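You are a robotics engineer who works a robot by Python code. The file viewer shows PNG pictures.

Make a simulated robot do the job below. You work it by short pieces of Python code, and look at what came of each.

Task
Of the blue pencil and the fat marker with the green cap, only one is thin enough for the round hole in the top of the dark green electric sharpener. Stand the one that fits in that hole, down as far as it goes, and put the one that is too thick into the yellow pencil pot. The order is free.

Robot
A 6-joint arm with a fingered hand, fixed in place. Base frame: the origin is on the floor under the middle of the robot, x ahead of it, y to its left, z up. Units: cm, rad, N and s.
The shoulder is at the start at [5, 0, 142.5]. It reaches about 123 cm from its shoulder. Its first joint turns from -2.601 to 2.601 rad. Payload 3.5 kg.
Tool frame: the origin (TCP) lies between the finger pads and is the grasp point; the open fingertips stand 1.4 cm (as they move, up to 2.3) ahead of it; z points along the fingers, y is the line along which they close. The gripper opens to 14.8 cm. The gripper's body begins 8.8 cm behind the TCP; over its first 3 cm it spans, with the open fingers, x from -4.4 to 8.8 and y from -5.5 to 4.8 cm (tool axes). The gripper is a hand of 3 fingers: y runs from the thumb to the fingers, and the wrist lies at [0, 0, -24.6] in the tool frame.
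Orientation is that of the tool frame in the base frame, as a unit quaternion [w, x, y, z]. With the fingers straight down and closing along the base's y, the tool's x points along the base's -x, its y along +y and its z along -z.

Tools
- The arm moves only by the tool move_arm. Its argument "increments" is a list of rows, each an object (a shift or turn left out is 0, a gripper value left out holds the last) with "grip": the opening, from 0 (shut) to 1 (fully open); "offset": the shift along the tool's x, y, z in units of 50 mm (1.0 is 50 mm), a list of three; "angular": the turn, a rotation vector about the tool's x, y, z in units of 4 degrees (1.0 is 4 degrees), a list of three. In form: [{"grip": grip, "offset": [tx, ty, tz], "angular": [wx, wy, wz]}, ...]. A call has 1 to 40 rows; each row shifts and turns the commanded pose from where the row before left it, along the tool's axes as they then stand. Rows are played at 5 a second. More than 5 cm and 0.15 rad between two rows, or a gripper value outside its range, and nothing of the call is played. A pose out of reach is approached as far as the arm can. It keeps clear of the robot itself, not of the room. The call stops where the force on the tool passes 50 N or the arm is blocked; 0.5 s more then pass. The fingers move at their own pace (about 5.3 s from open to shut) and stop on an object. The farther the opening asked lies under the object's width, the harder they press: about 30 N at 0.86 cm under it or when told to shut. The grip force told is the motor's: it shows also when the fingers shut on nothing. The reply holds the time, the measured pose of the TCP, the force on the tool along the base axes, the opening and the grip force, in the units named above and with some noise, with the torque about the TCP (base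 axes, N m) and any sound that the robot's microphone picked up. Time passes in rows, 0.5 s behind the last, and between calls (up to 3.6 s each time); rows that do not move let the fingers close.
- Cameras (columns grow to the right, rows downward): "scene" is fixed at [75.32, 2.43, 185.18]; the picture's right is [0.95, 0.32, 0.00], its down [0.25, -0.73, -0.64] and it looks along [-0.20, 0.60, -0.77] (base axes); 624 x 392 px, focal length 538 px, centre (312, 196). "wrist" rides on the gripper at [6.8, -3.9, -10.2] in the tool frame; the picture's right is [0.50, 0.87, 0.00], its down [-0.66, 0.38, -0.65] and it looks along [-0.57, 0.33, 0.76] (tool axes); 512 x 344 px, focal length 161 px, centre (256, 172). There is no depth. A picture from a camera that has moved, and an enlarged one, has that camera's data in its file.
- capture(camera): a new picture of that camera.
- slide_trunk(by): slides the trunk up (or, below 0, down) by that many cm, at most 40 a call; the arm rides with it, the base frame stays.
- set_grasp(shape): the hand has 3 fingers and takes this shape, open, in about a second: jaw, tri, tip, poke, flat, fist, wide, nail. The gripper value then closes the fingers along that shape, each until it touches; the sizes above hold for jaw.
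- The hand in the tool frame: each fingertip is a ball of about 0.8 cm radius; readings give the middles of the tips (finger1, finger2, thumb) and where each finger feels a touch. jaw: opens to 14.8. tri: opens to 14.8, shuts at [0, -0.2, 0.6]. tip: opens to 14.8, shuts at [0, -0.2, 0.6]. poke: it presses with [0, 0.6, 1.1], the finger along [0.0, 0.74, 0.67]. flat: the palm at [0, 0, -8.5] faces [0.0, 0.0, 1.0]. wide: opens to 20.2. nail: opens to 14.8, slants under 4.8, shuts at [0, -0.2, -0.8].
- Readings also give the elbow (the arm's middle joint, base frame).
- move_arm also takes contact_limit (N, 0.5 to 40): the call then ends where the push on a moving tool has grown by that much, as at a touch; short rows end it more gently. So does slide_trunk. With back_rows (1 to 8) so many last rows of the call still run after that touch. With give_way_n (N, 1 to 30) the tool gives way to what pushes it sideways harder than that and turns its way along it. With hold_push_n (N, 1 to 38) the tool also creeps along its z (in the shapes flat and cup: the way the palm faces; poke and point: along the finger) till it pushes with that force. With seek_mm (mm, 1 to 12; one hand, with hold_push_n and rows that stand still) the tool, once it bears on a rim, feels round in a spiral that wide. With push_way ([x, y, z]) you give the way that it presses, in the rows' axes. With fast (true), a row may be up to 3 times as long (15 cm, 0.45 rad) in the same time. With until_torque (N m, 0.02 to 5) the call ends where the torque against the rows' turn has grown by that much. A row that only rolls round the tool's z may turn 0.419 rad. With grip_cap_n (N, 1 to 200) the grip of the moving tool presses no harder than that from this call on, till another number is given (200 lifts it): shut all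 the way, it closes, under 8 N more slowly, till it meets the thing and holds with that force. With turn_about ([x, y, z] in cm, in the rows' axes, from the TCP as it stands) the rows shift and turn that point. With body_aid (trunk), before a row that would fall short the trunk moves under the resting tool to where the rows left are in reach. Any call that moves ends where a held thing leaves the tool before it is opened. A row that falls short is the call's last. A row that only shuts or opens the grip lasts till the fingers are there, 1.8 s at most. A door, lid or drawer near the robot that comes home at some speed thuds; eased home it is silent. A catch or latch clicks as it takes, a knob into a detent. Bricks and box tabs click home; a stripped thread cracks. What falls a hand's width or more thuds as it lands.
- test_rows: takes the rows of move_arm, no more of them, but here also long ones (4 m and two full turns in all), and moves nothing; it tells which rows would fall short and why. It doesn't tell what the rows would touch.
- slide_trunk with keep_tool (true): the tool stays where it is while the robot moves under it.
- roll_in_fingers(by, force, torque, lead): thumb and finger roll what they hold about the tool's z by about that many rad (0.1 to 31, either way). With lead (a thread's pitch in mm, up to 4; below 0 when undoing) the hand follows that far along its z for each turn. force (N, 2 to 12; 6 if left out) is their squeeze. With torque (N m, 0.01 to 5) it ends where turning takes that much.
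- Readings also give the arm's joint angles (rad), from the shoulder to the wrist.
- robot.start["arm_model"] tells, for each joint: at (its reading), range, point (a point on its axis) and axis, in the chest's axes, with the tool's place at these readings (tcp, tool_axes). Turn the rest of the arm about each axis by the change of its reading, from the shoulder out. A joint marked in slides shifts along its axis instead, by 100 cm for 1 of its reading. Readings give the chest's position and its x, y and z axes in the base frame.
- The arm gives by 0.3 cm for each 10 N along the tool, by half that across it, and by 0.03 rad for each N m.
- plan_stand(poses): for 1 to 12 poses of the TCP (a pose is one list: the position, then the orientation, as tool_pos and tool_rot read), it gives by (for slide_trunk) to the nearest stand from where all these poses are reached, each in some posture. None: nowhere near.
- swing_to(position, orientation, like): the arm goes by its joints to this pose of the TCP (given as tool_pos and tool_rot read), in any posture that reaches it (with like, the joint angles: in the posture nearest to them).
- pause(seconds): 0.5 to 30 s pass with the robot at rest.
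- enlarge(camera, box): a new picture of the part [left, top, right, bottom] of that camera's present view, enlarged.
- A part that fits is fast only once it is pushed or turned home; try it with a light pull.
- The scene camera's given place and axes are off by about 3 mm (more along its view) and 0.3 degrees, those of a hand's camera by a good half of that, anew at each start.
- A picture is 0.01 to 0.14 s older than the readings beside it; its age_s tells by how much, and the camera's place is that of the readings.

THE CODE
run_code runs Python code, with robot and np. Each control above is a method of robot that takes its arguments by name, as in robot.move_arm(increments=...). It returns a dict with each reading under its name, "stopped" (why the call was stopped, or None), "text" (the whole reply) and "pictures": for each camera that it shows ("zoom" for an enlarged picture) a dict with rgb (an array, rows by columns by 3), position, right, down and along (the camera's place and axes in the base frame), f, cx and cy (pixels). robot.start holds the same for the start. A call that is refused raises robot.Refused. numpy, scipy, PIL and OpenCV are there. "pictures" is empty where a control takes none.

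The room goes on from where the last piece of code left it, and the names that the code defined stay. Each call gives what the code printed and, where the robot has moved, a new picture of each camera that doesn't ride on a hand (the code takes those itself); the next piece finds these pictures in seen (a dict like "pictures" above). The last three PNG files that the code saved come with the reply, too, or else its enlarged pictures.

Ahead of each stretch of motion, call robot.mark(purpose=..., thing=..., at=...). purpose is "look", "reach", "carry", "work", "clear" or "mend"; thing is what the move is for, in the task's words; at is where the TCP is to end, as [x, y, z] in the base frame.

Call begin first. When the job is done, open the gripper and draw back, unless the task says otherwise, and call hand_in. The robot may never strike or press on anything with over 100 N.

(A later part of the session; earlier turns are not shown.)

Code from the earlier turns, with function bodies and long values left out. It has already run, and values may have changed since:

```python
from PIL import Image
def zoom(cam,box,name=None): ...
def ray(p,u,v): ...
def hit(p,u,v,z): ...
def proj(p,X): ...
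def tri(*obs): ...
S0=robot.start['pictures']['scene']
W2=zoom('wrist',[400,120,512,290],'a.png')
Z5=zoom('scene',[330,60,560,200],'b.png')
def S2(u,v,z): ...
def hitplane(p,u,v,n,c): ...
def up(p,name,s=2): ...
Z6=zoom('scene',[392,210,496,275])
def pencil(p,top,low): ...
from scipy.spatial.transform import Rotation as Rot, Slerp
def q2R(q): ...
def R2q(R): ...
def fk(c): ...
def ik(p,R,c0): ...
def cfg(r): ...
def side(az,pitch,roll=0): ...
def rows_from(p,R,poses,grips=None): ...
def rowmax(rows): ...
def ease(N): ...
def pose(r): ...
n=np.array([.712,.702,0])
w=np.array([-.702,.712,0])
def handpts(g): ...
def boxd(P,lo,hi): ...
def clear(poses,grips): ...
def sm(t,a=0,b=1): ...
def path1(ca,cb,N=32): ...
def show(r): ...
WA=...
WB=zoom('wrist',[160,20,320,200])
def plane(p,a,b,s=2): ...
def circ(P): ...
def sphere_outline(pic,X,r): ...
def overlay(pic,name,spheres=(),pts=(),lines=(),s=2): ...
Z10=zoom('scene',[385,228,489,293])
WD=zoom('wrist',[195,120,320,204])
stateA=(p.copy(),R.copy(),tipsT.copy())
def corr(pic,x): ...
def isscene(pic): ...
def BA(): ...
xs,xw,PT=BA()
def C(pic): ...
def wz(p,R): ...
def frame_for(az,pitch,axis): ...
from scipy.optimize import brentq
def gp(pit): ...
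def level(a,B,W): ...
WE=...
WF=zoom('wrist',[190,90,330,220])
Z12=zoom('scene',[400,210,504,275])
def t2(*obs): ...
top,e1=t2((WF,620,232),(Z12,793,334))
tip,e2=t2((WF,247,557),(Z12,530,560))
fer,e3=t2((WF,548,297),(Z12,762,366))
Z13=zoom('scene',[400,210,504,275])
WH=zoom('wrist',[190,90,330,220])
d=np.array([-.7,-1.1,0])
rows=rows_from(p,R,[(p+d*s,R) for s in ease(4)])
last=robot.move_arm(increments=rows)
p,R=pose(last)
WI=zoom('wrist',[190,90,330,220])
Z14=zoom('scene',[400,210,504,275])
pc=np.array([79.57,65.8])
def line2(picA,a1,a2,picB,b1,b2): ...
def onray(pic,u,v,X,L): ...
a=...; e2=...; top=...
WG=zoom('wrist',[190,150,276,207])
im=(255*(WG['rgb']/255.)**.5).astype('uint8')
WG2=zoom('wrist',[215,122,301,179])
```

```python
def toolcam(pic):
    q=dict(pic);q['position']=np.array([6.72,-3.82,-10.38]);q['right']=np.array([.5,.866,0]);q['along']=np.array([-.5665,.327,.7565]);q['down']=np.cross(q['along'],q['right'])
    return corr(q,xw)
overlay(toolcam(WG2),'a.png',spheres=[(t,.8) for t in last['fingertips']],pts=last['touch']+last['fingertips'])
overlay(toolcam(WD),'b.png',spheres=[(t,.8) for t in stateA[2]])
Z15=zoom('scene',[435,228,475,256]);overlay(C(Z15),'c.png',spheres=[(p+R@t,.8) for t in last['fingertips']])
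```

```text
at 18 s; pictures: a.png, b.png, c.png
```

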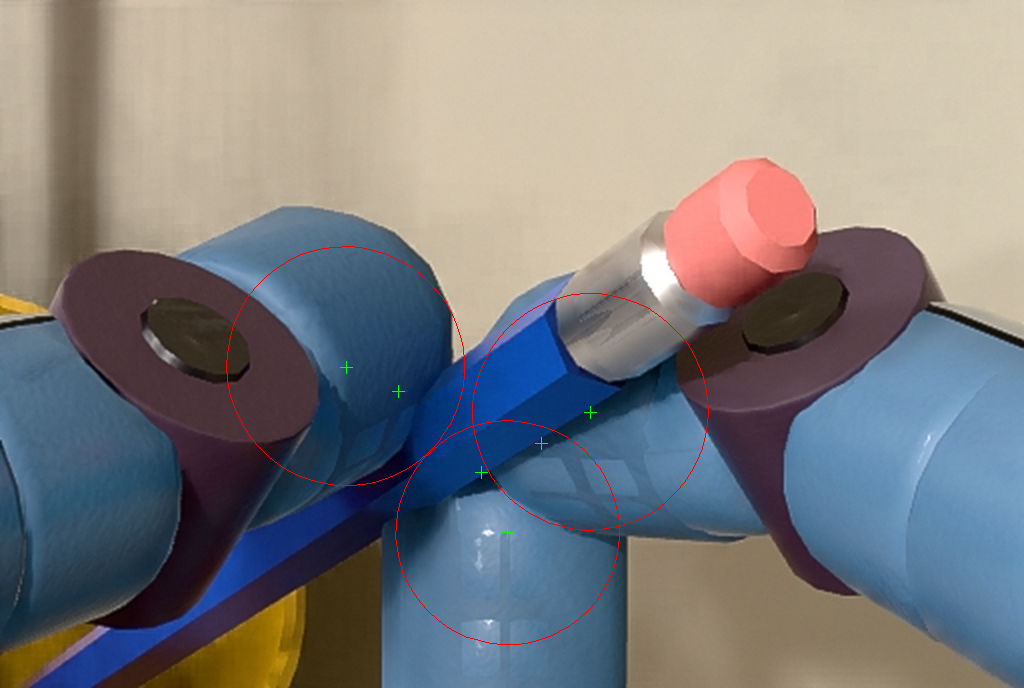

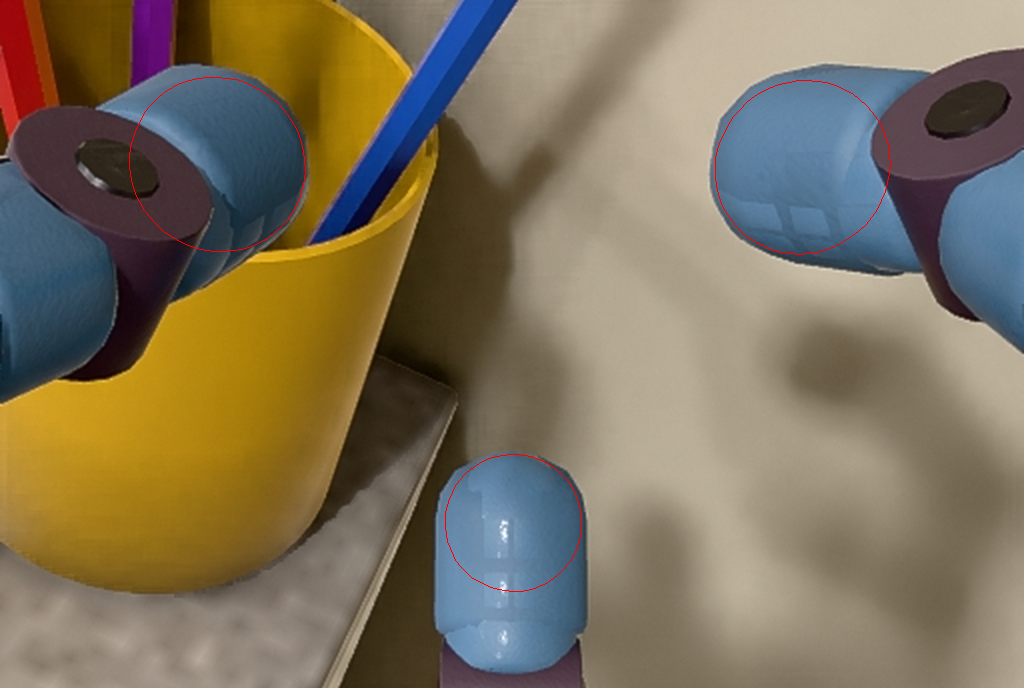

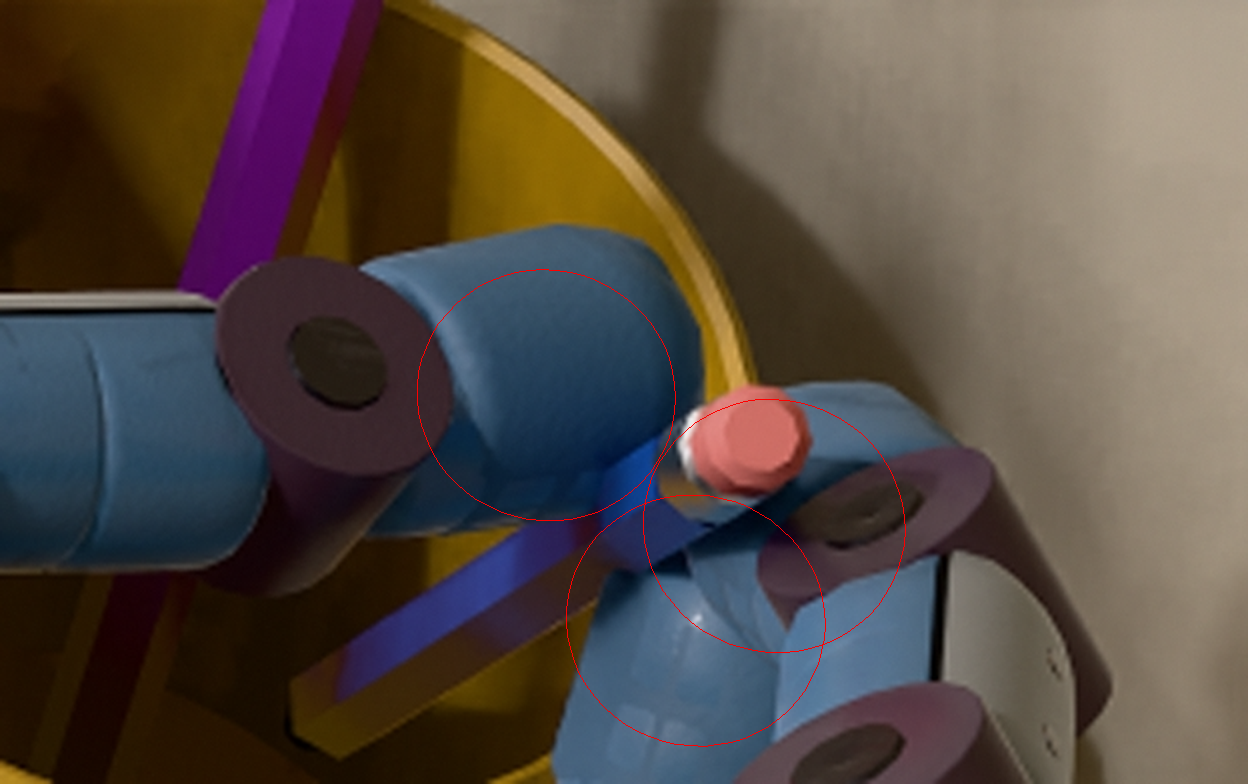

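```python
def hand(r): print('t',r['clock'],'stop',r['stopped'],'pos',r['tool_pos'],'w',r['width'],'ff',r['finger_force'],'tips',r['fingertips'],'touch',r.get('touch'),'F',r.get('mean force',r['wrist_force']))
robot.mark(purpose='mend',thing='blue pencil',at=p.round(1).tolist())
last=robot.move_arm(increments=[{'grip':0.0},{},{}],grip_cap_n=3);hand(last)
p,R=pose(last)
WJ=zoom('wrist',[190,90,330,220]);up(WJ,'a.png')
Z16=zoom('scene',[400,210,504,275]);up(Z16,'b.png')
```

```text
t 19.0 stop None pos [82.35, 61.65, 104.94] w 0.87 ff 3.0 tips [[0.72, 0.39, 0.44], [-0.8, 0.5, 0.44], [-0.03, -1.34, 0.64]] touch [[0.34, 0.08, 0.08], [-0.58, -0.16, 0.6], [-0.14, -0.79, 0.41]] F [-0.07, -0.03, -0.17]
at 19 s; pictures: scene, a.png, b.png
```

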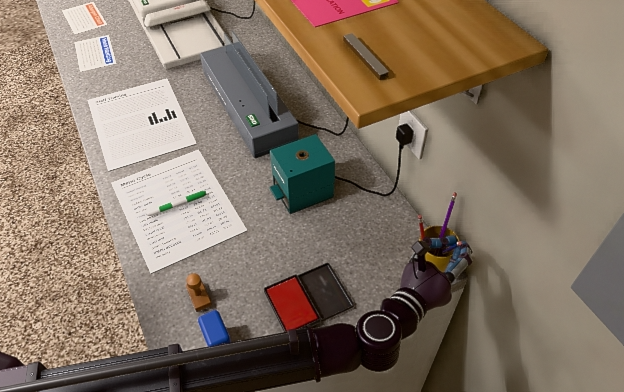

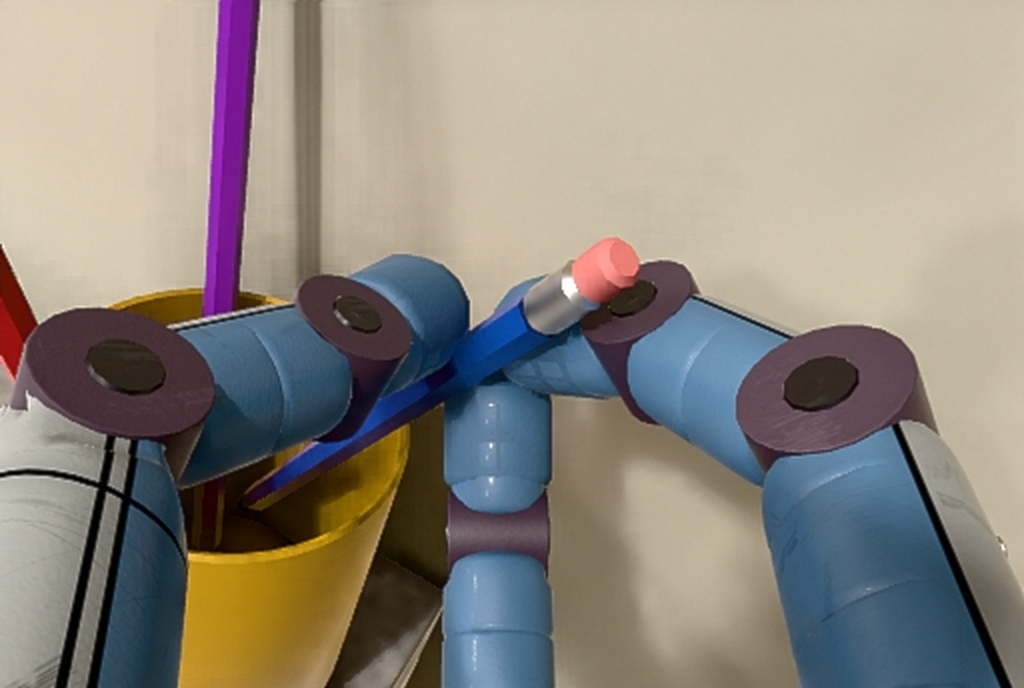

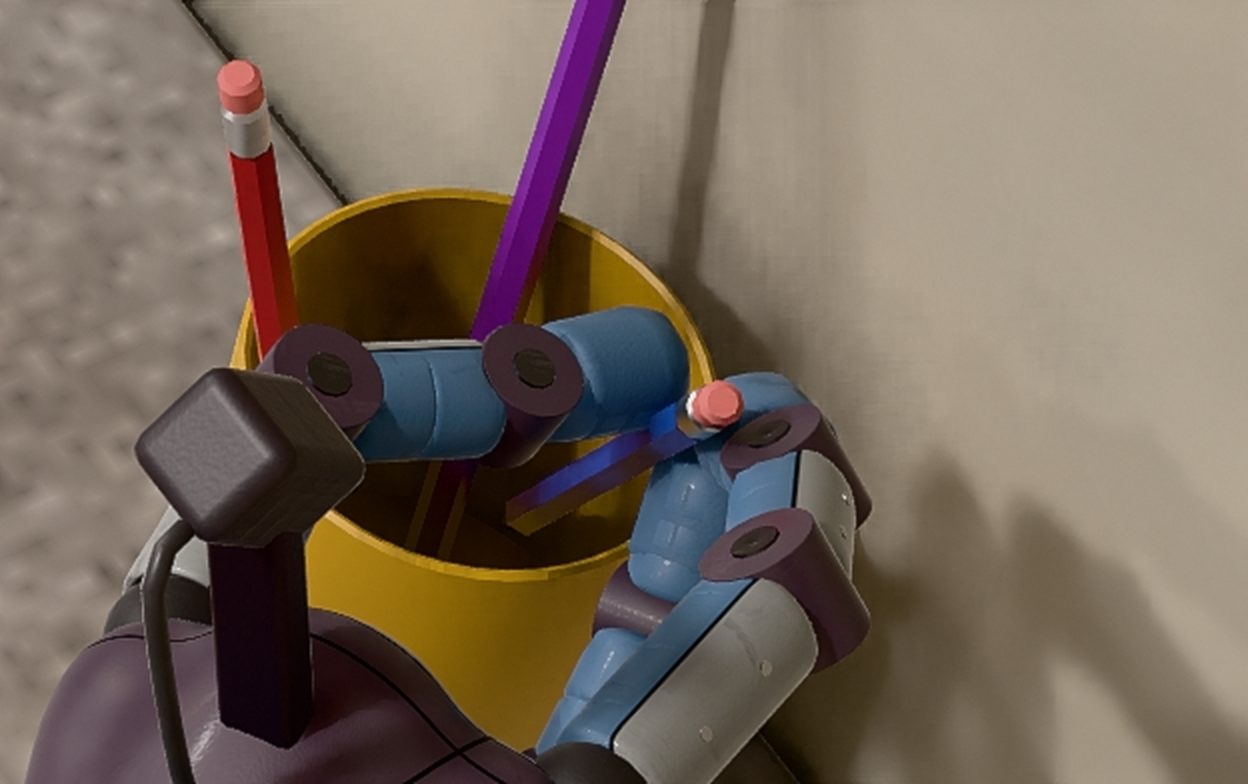

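```python
d=np.array([-.6,-.8,0])
robot.mark(purpose='mend',thing='blue pencil',at=(p+d).round(1).tolist())
last=robot.move_arm(increments=rows_from(p,R,[(p+d*s,R) for s in ease(3)]));hand(last)
WK=zoom('wrist',[190,90,330,220]);up(WK,'a.png')
last=robot.pause(seconds=2);hand(last)
p,R=pose(last)
WL=zoom('wrist',[190,90,330,220]);up(WL,'b.png')
Z17=zoom('scene',[400,210,504,275]);up(Z17,'c.png')
```

```text
t 20.0 stop None pos [81.78, 60.83, 104.86] w 0.99 ff 2.5 tips [[0.68, 0.34, 0.4], [-0.8, 0.5, 0.44], [-0.03, -1.34, 0.64]] touch [[0.44, -0.03, 0.11], [-0.58, -0.11, 0.6], [-0.23, -0.69, 0.36]] F [0.7, -0.6, 0.0]
t 22.0 stop None pos [81.78, 60.84, 104.86] w 0.99 ff 3.1 tips [[0.68, 0.34, 0.4], [-0.8, 0.5, 0.44], [-0.03, -1.34, 0.64]] touch [[0.31, -0.03, 0.13], [-0.61, -0.03, 0.66], [-0.22, -0.77, 0.4]] F [0.08, -0.15, 0.12]
at 22 s; pictures: scene, a.png, b.png, c.png
```

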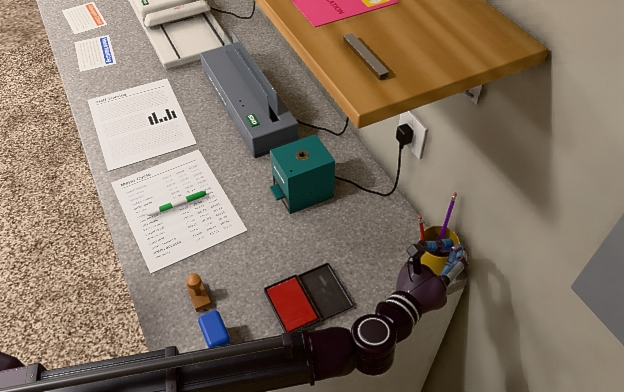

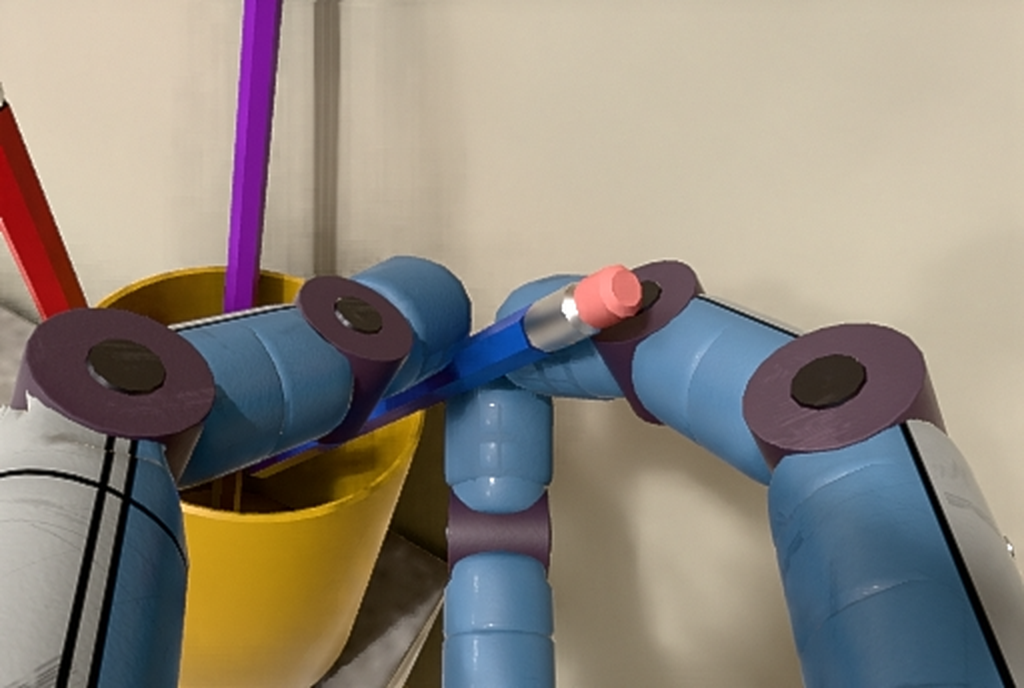

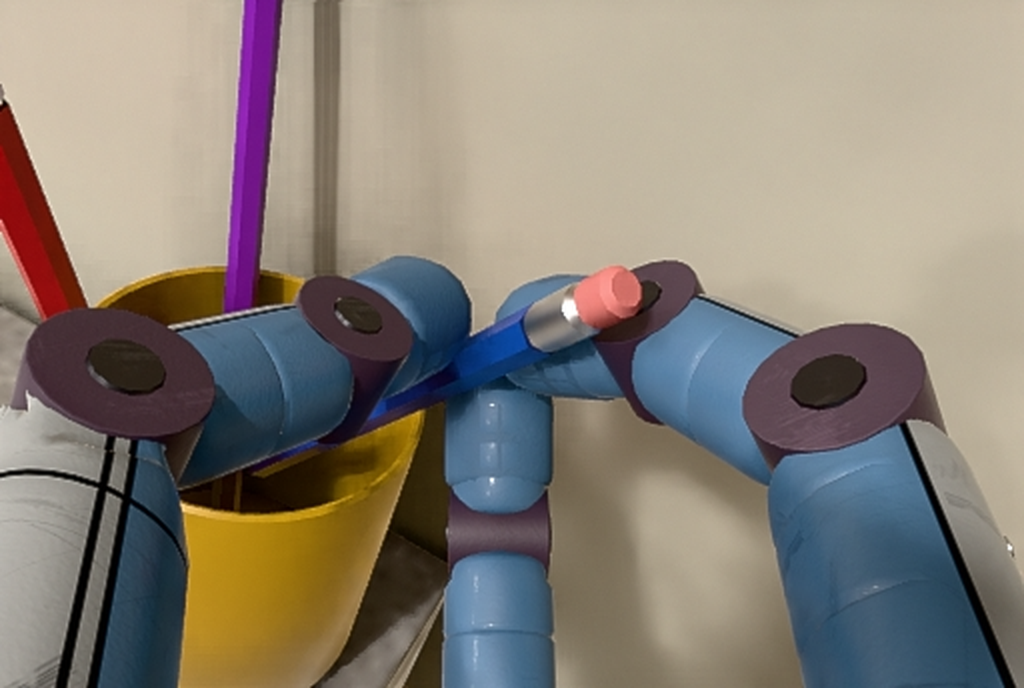

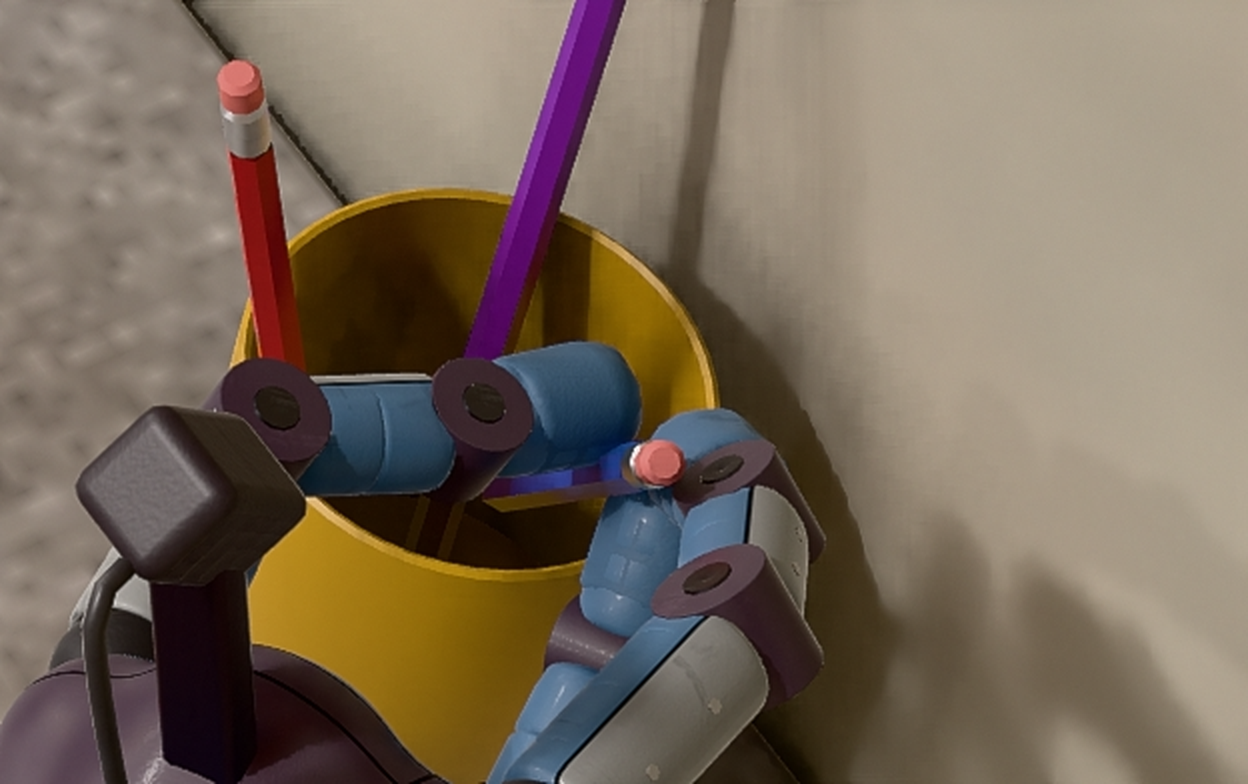

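```python
WG3=zoom('wrist',[190,150,276,207]);im=(255*(WG3['rgb']/255.)**.5).astype('uint8');Image.fromarray(im).resize((1024,688),Image.LANCZOS).save('a.png')
WG4=zoom('wrist',[215,122,301,179]);up(WG4,'b.png')
# purple and red axes
N1,k1=plane(C(WB),(428,47),(411,415));N2,k2=plane(C(WE),(281,90),(259,600));N3,k3=plane(C(Z6),(696,0),(523,550))
for z in (100,95,90.6):
    A=np.array([N1[:2],N2[:2],N3[:2]]);b=np.array([k1-N1[2]*z,k2-N2[2]*z,k3-N3[2]*z]);s=np.linalg.lstsq(A,b,rcond=None)[0];print('purple',z,s,A@s-b)
for nm,Wp,Zp,tw,tz,sw in [('0',WF,Z12,(620,232),(793,334),(260,545)),('1',WI,Z14,(620,260),(715,405),(260,502)),('2',WJ,Z16,(623,259),(720,403),(252,498)),('3',WL,Z17,(627,292),(662,463),(256,469))]:
    top,e=t2((Wp,*tw),(Zp,*tz));s=onray(Wp,*sw,top,16.5);a=(top-s)/16.5;tipp=s-a*1.8
    print(nm,top,e,'tip',tipp,np.linalg.norm(tipp[:2]-pc).round(2),np.degrees(np.arctan2(*(tipp[:2]-pc)[::-1])).round(),R.T@a)
print(R.T@(top-p),R.T@(tipp-p))
# shelf with the adjusted camera
cr=hit(C(Z10),995/2,590/2,90.2);b=hit(C(S0),310,75,90.2);b2=hit(C(Z10),670/2,0,90.2);print(cr,b,n@cr,n@b,w@cr)
print('outlet',tri((C(Z5),244,276),(C(W2),409,321)),tri((C(Z5),244,276),(C(W2),357,258)),tri((C(Z5),244,276),(C(WA),250/2,41/2)))
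Z18=zoom('scene',[335,300,480,392]);up(Z18,'c.png')
print(proj(C(Z18),p-24.6*R[:,2])*2,Z18['f']*2/np.linalg.norm(p-24.6*R[:,2]-Z18['position']))
```

```text
purple 100 [79.765 68.793] [ 0.013 -0.039  0.026]
purple 95 [79.704 67.738] [ 0.012 -0.037  0.025]
purple 90.6 [79.65 66.81] [ 0.012 -0.036  0.024]
0 [ 83.313  61.812 108.307] [0.034, 0.034] tip [81.567 68.637 91.417] 3.47 55.0 [ 0.917  0.024 -0.399]
1 [ 82.433  60.479 108.064] [0.036, 0.036] tip [80.904 68.956 91.918] 3.43 67.0 [ 0.874  0.057 -0.483]
2 [ 82.501  60.533 108.049] [0.023, 0.023] tip [80.668 69.083 91.973] 3.46 72.0 [ 0.874  0.074 -0.48 ]
3 [ 81.896  59.258 107.956] [0.017, 0.017] tip [80.374 68.942 92.503] 3.24 76.0 [ 0.837  0.09  -0.54 ]
[ 3.024  0.024 -1.72 ] [-12.287  -1.631   8.166]
[86.967 66.213 90.2  ] [ 35.819 117.715  90.2  ] 108.40176044619447 108.13891931828952 -13.907494081393502
outlet (array([ 71.321,  71.757, 114.957]), [1.096, 1.096]) (array([ 72.039,  80.659, 105.19 ]), [0.109, 0.109]) (array([ 71.937,  80.288, 105.638]), [0.021, 0.021])
[315.465 382.677] 53.52053712410597
at 22 s; pictures: a.png, b.png, c.png
```

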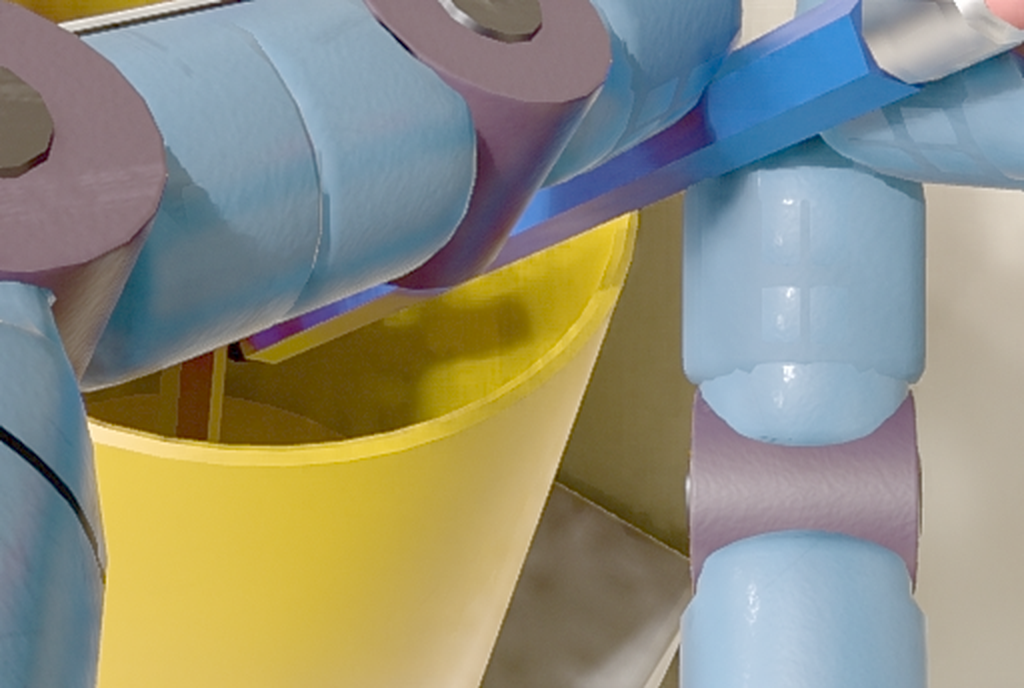

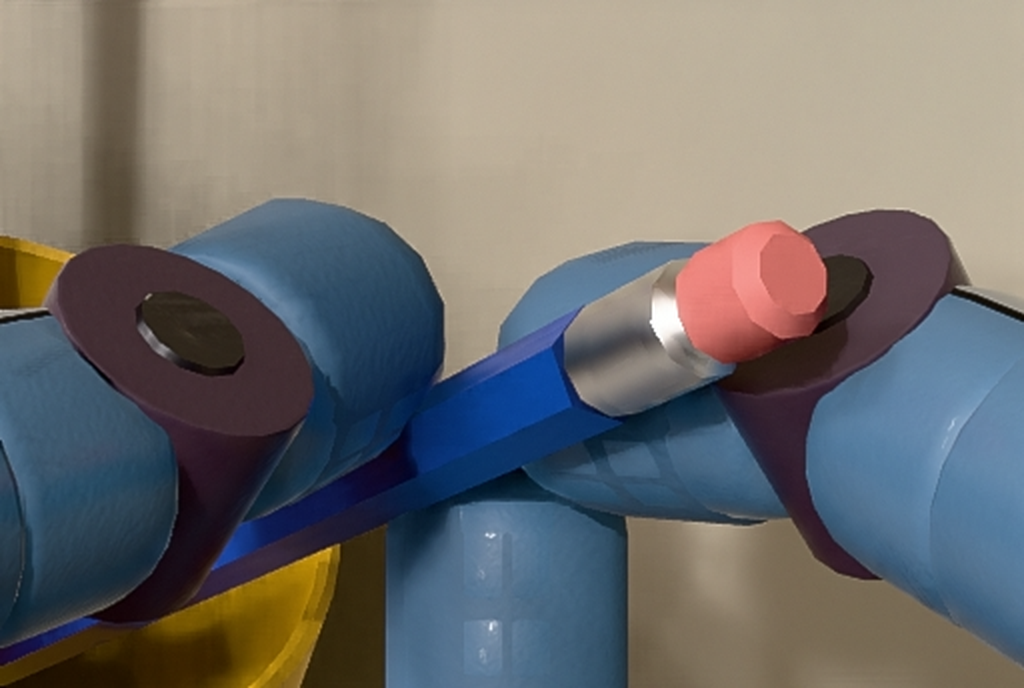

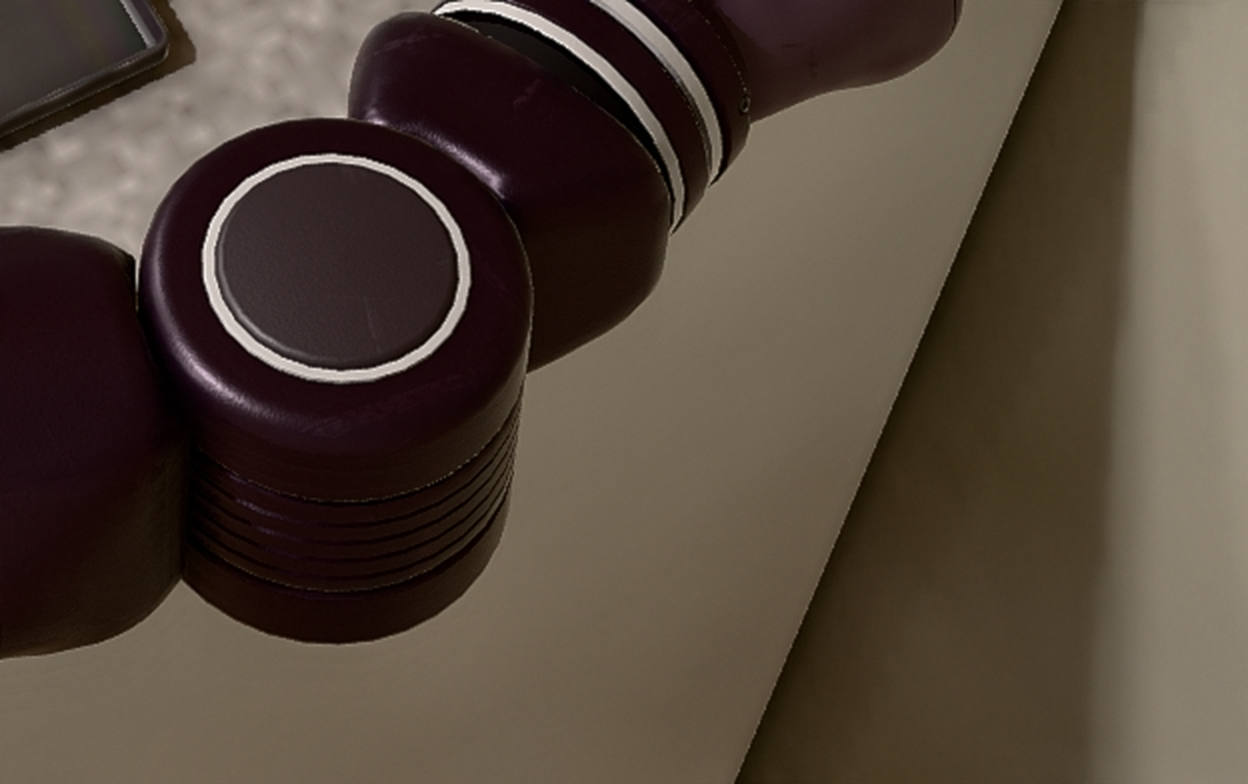

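```python
robot.mark(purpose='carry',thing='blue pencil',at=(p+[0,0,5.5]).round(1).tolist())
last=robot.move_arm(increments=[{'angular':[0,0,-.5],'grip':0.0},{'angular':[0,0,-.6]},{'angular':[0,0,-.4]}],grip_cap_n=6);hand(last)
if last['stopped'] is None:
    last=robot.slide_trunk(by=5.5);hand(last)
p,R=pose(last)
WM=zoom('wrist',[170,80,340,220]);up(WM,'a.png')
Z19=zoom('scene',[385,185,519,275]);up(Z19,'b.png')
```

```text
t 22.9 stop None pos [81.92, 60.91, 104.94] w 0.93 ff 4.1 tips [[0.68, 0.34, 0.4], [-0.8, 0.45, 0.59], [-0.03, -1.34, 0.64]] touch [[0.46, -0.11, 0.06], [-0.61, -0.06, 0.58], [-0.18, -0.75, 0.41]] F [-0.2, -0.5, -0.3]
t 24.1 stop None pos [81.75, 60.76, 110.36] w 0.93 ff 4.1 tips [[0.68, 0.34, 0.4], [-0.8, 0.45, 0.59], [-0.03, -1.34, 0.64]] touch [[0.41, 0.04, 0.15], [-0.54, -0.13, 0.59], [-0.29, -0.83, 0.43]] F [-1.7, -0.4, 0.8]
at 24 s; pictures: scene, a.png, b.png
```

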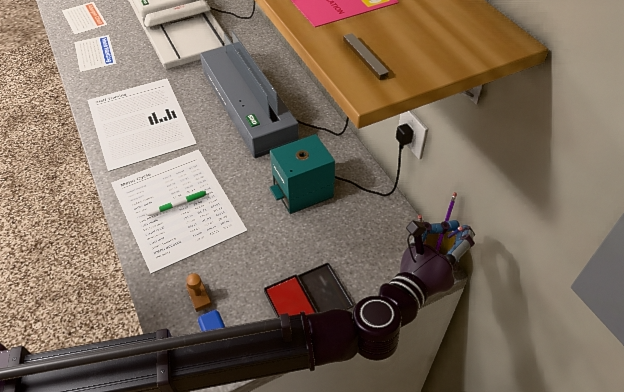

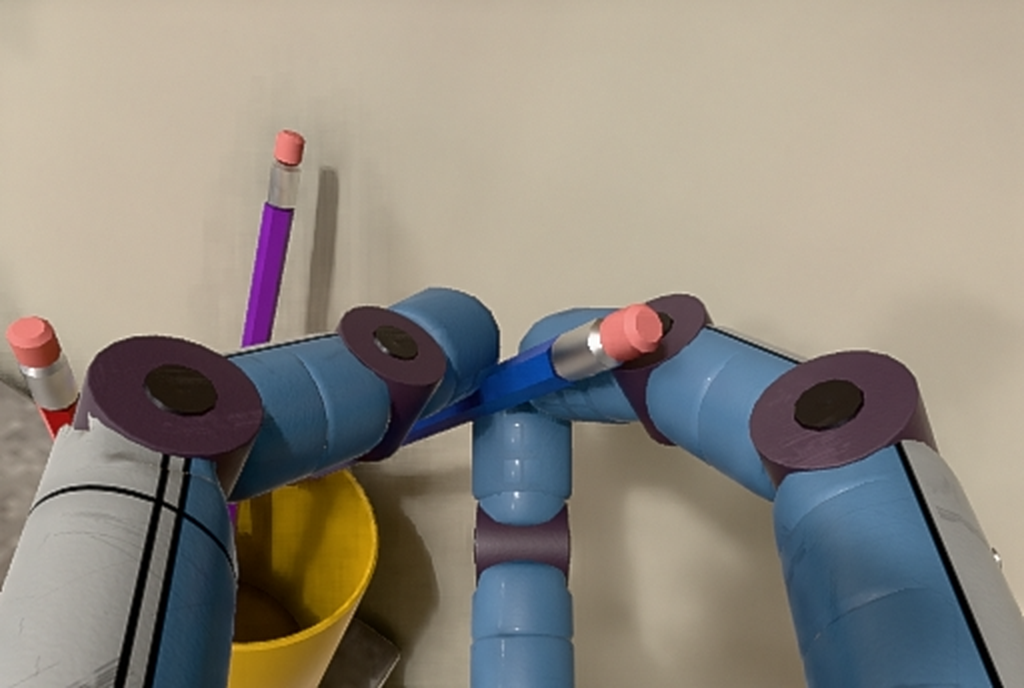

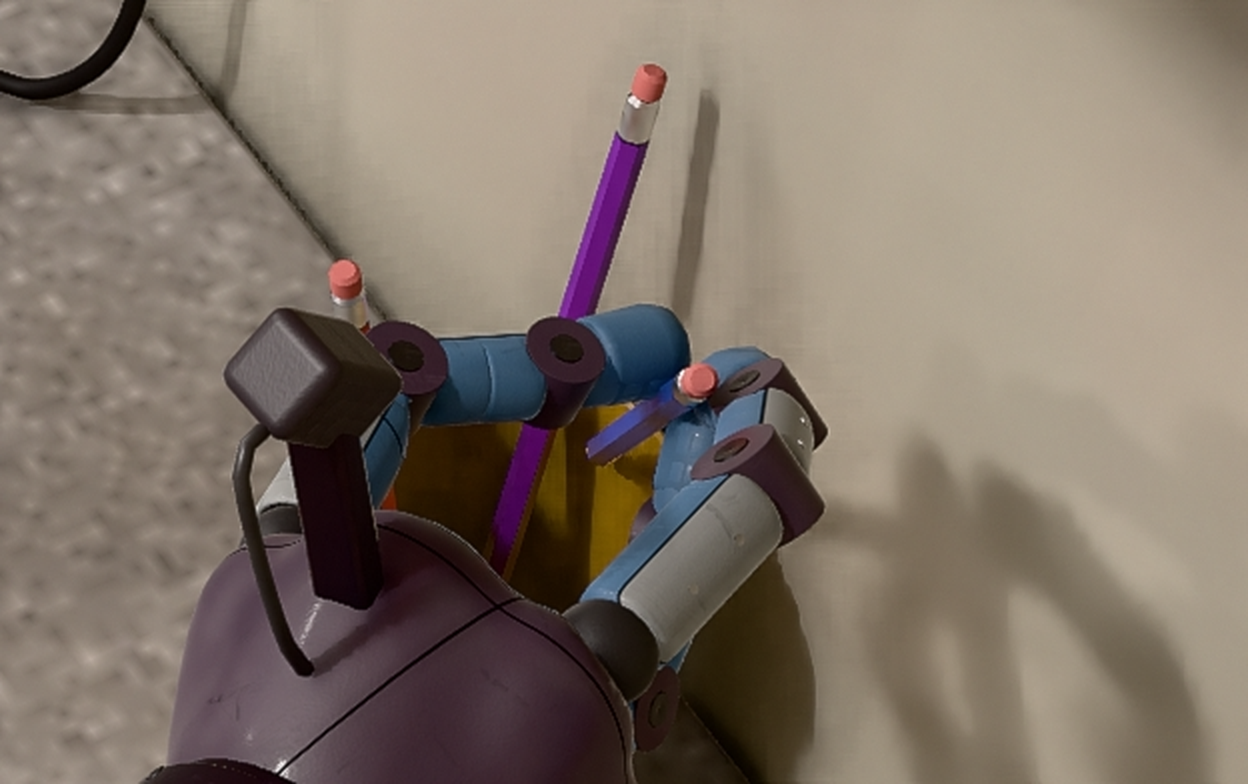

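```python
top,e=t2((WM,648,326),(Z19,701,380));s=onray(Z19,595,453,top,16.5);a=(top-s)/16.5;tipp=s-a*1.8
print(top,e,tipp,np.linalg.norm(tipp[:2]-pc),R.T@a)
W=wz(p,R);g0=np.array([0,-.3,.45]);gw=p+R@g0;L=np.linalg.norm(gw-tipp);print(W,L)
az0=np.degrees(np.arctan2(*(tipp-gw)[1::-1]));hz0=np.degrees(np.arctan2(R[1,2],R[0,2]));pit0=-np.degrees(np.arcsin(R[2,2]))
roll0=np.degrees(Rot.from_matrix(side(hz0,pit0).T@R).as_rotvec()[2]);psi0=np.degrees(np.arcsin((gw-tipp)[2]/L))
psi1=np.degrees(np.arcsin((W-98.5)/(L+25.05)));print(az0,hz0,pit0,roll0,psi0,psi1)
T0=tipp.copy();PA,RA=p.copy(),R.copy()
def al(s):
    Tt=T0+np.array([0,0,(98.5-T0[2])*s]);psi=psi0+(psi1-psi0)*s;azp=az0+(82-az0)*s
    dv=side(azp,psi)[:,2];g=Tt-L*dv
    def f(pt):
        B=side(hz0+(82-hz0)*s,pt,roll0*(1-s));return g-B@g0,B
    pt=brentq(lambda x:wz(*f(x))-W,-10,60);return f(pt)+(Tt,dv)
for s in np.linspace(0,1,9):
    a_,B,Tt,dv=al(s);rim=Tt-dv*(100.42-Tt[2])/-dv[2];print(round(s,2),a_,B.T@-dv,np.linalg.norm(rim[:2]-pc).round(2))
poses=[al(.45*s)[:2] for s in ease(12)]
rows=rows_from(p,R,poses);t=robot.test_rows(increments=rows)['text'];print(t,clear(poses,[0]*12),clear([al(1)[:2]],[0]))
if t.startswith('every') and 97<tipp[2]<99:
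    robot.mark(purpose='carry',thing='blue pencil',at=al(1)[0].round(1).tolist())
    last=robot.move_arm(increments=rows);hand(last);p,R=pose(last)
    WN=zoom('wrist',[170,80,340,220]);up(WN,'a.png')
    Z20=zoom('scene',[385,205,519,295]);up(Z20,'b.png')
```

```text
[ 81.662  59.488 113.488] [0.084, 0.084] [80.96  68.818 97.76 ] 3.3228634118386595 [ 0.833  0.125 -0.539]
112.74297602862039 14.687879013526336
95.19514821606819 67.84098675217905 5.55889863743589 7.161004495222441 59.02785221752582 21.00338820447064
0.0 [ 81.75  60.76 110.36] [ 0.832  0.134 -0.538] 2.1
0.12 [ 81.613  59.732 109.798] [ 0.764  0.154 -0.627] 1.91
0.25 [ 81.415  58.767 109.155] [ 0.682  0.164 -0.712] 1.72
0.38 [ 81.162  57.876 108.437] [ 0.589  0.163 -0.791] 1.53
0.5 [ 80.858  57.066 107.649] [ 0.485  0.151 -0.861] 1.36
0.62 [ 80.512  56.345 106.797] [ 0.372  0.128 -0.919] 1.23
0.75 [ 80.13   55.72  105.888] [ 0.252  0.095 -0.963] 1.22
0.88 [ 79.72   55.198 104.929] [ 0.127  0.052 -0.991] 1.46
1.0 [ 79.29   54.782 103.926] [-0.  0. -1.] 2.05
every row is in reach
fingertips at the last pose, as now bent (base frame): [[81.6, 57.8, 108.7], [81.6, 57.7, 107.1], [79.9, 58.4, 108.0]] {'counter': np.float64(15.3), 'wall': np.float64(5.8), 'shelf': np.float64(18.0), 'stamps': np.float64(19.4), 'sharp': np.float64(29.1), 'binder': np.float64(45.0)} {'counter': np.float64(12.2), 'wall': np.float64(11.6), 'shelf': np.float64(22.4), 'stamps': np.float64(22.5), 'sharp': np.float64(31.1), 'binder': np.float64(47.6)}
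t 26.8 stop None pos [81.02, 57.5, 108.03] w 0.95 ff 3.7 tips [[0.68, 0.34, 0.4], [-0.91, 0.51, 0.58], [-0.01, -1.28, 0.52]] touch [[0.47, -0.13, 0.03], [-0.63, -0.19, 0.59], [-0.21, -0.76, 0.44]] F [0.2, 0.4, 0.3]
at 27 s; pictures: scene, a.png, b.png
```

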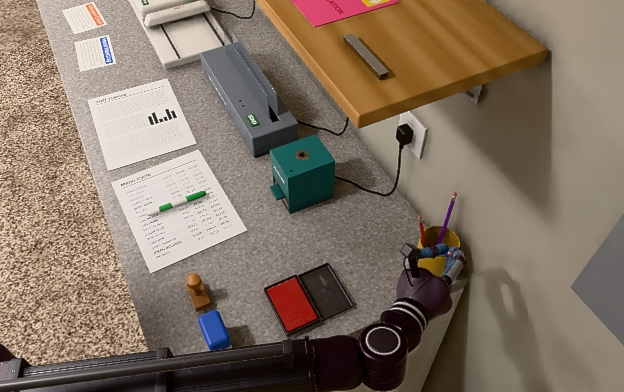

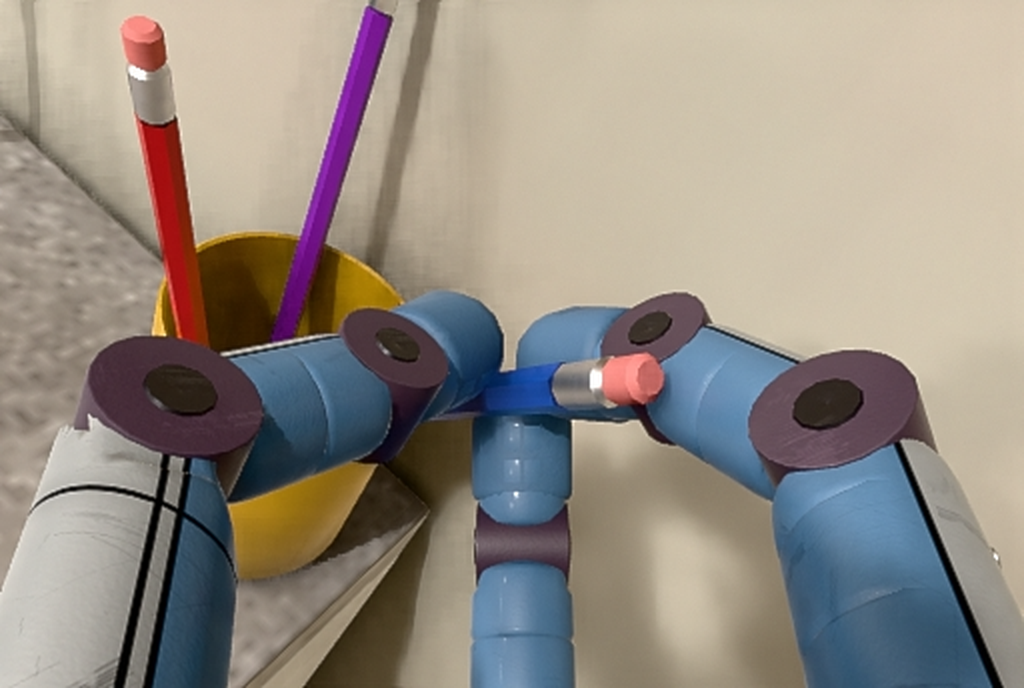

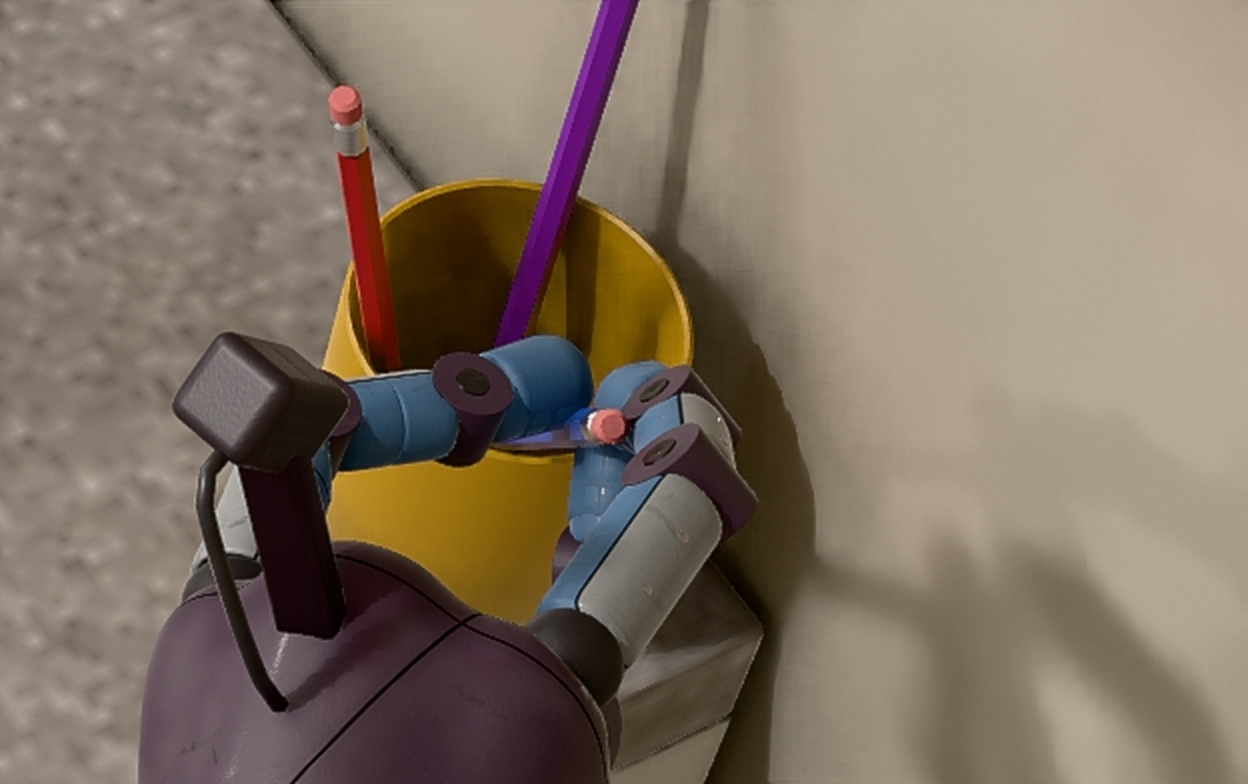

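```python
Z21=zoom('scene',[425,240,470,270]);im=(255*(Z21['rgb']/255.)**.6).astype('uint8');Image.fromarray(im).resize((1248,784),Image.LANCZOS).save('a.png')
WG5=zoom('wrist',[215,125,301,182]);up(WG5,'b.png')
top,e=t2((WN,648,380),(Z20,609,425));fer,e2=t2((WN,556,386),(Z20,588,426));print(top,e,R.T@(top-p),R.T@(fer-p),e2)
a,ang=line2(WN,(648,380),(425,406),Z20,(609,425),(500,437));print(a,ang,R.T@a)
rim=top+a*(100-top[2])/a[2];print(rim,np.linalg.norm(rim[:2]-pc),top-18.3*a)
```

```text
[ 81.045  55.707 110.977] [0.036, 0.036] [ 2.59   0.343 -2.253] [ 1.203 -0.091 -1.073] [0.005, 0.005]
[ 0.06  -0.542  0.838] 7.315485846675317 [ 0.738  0.157 -0.657]
[ 80.262  62.801 100.   ] 3.0781953299548097 [79.951 65.621 95.635]
at 27 s; pictures: a.png, b.png
```

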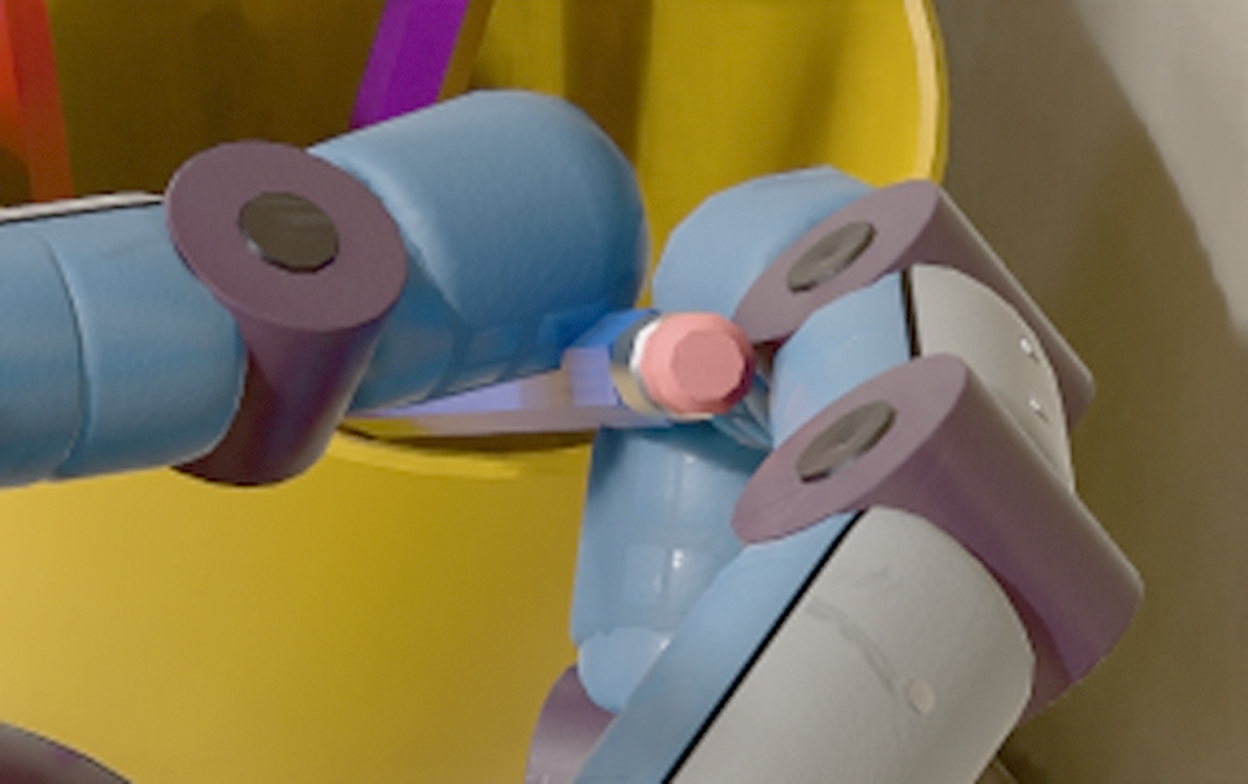

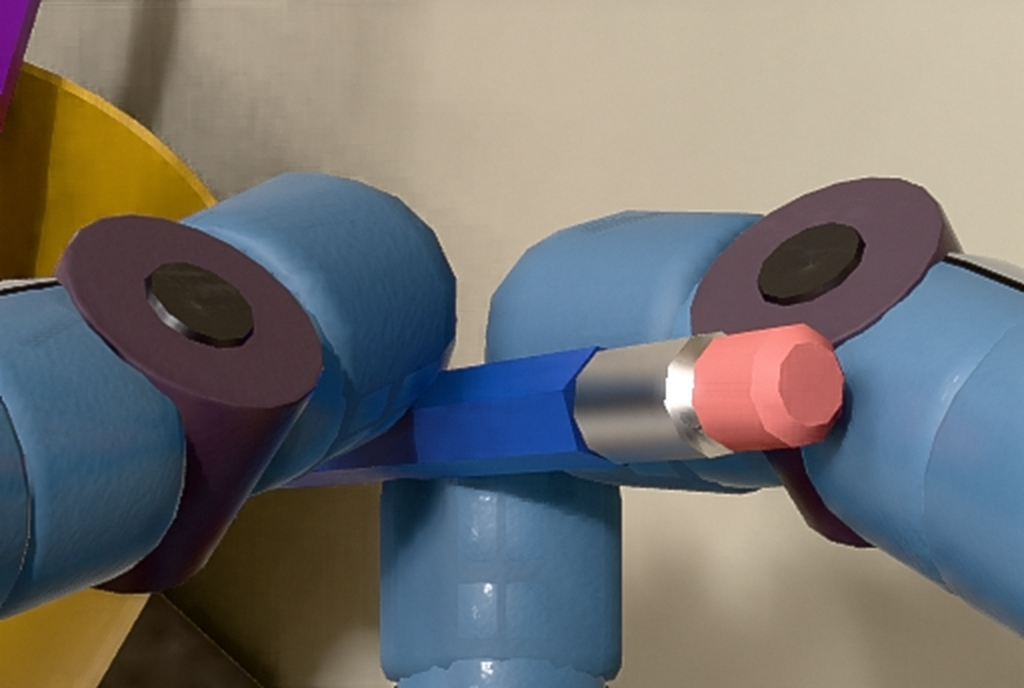

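```python
robot.mark(purpose='carry',thing='blue pencil',at=(p+[0,0,22.5]).round(1).tolist())
last=robot.slide_trunk(by=3.0);hand(last)
WG6=zoom('wrist',[215,125,301,182]);up(WG6,'a.png')
last=robot.pause(seconds=1.5);hand(last);p,R=pose(last)
WG7=zoom('wrist',[215,125,301,182]);up(WG7,'b.png')
Z22=zoom('scene',[385,205,519,295]);up(Z22,'c.png')
```

```text
t 27.8 stop None pos [81.17, 57.31, 111.04] w 0.91 ff 4.4 tips [[0.7, 0.41, 0.56], [-0.73, 0.53, 0.51], [-0.01, -1.28, 0.52]] touch [[0.44, -0.09, 0.09], [-0.7, -0.02, 0.51], [-0.21, -0.82, 0.41]] F [-0.1, 0.1, -0.2]
t 29.3 stop None pos [81.17, 57.31, 111.03] w 0.96 ff 4.0 tips [[0.68, 0.28, 0.41], [-0.73, 0.53, 0.51], [-0.01, -1.28, 0.52]] touch [[0.28, -0.11, 0.13], [-0.56, -0.06, 0.64], [-0.17, -0.79, 0.37]] F [0.07, -0.15, -0.01]
at 29 s; pictures: scene, a.png, b.png, c.png
```

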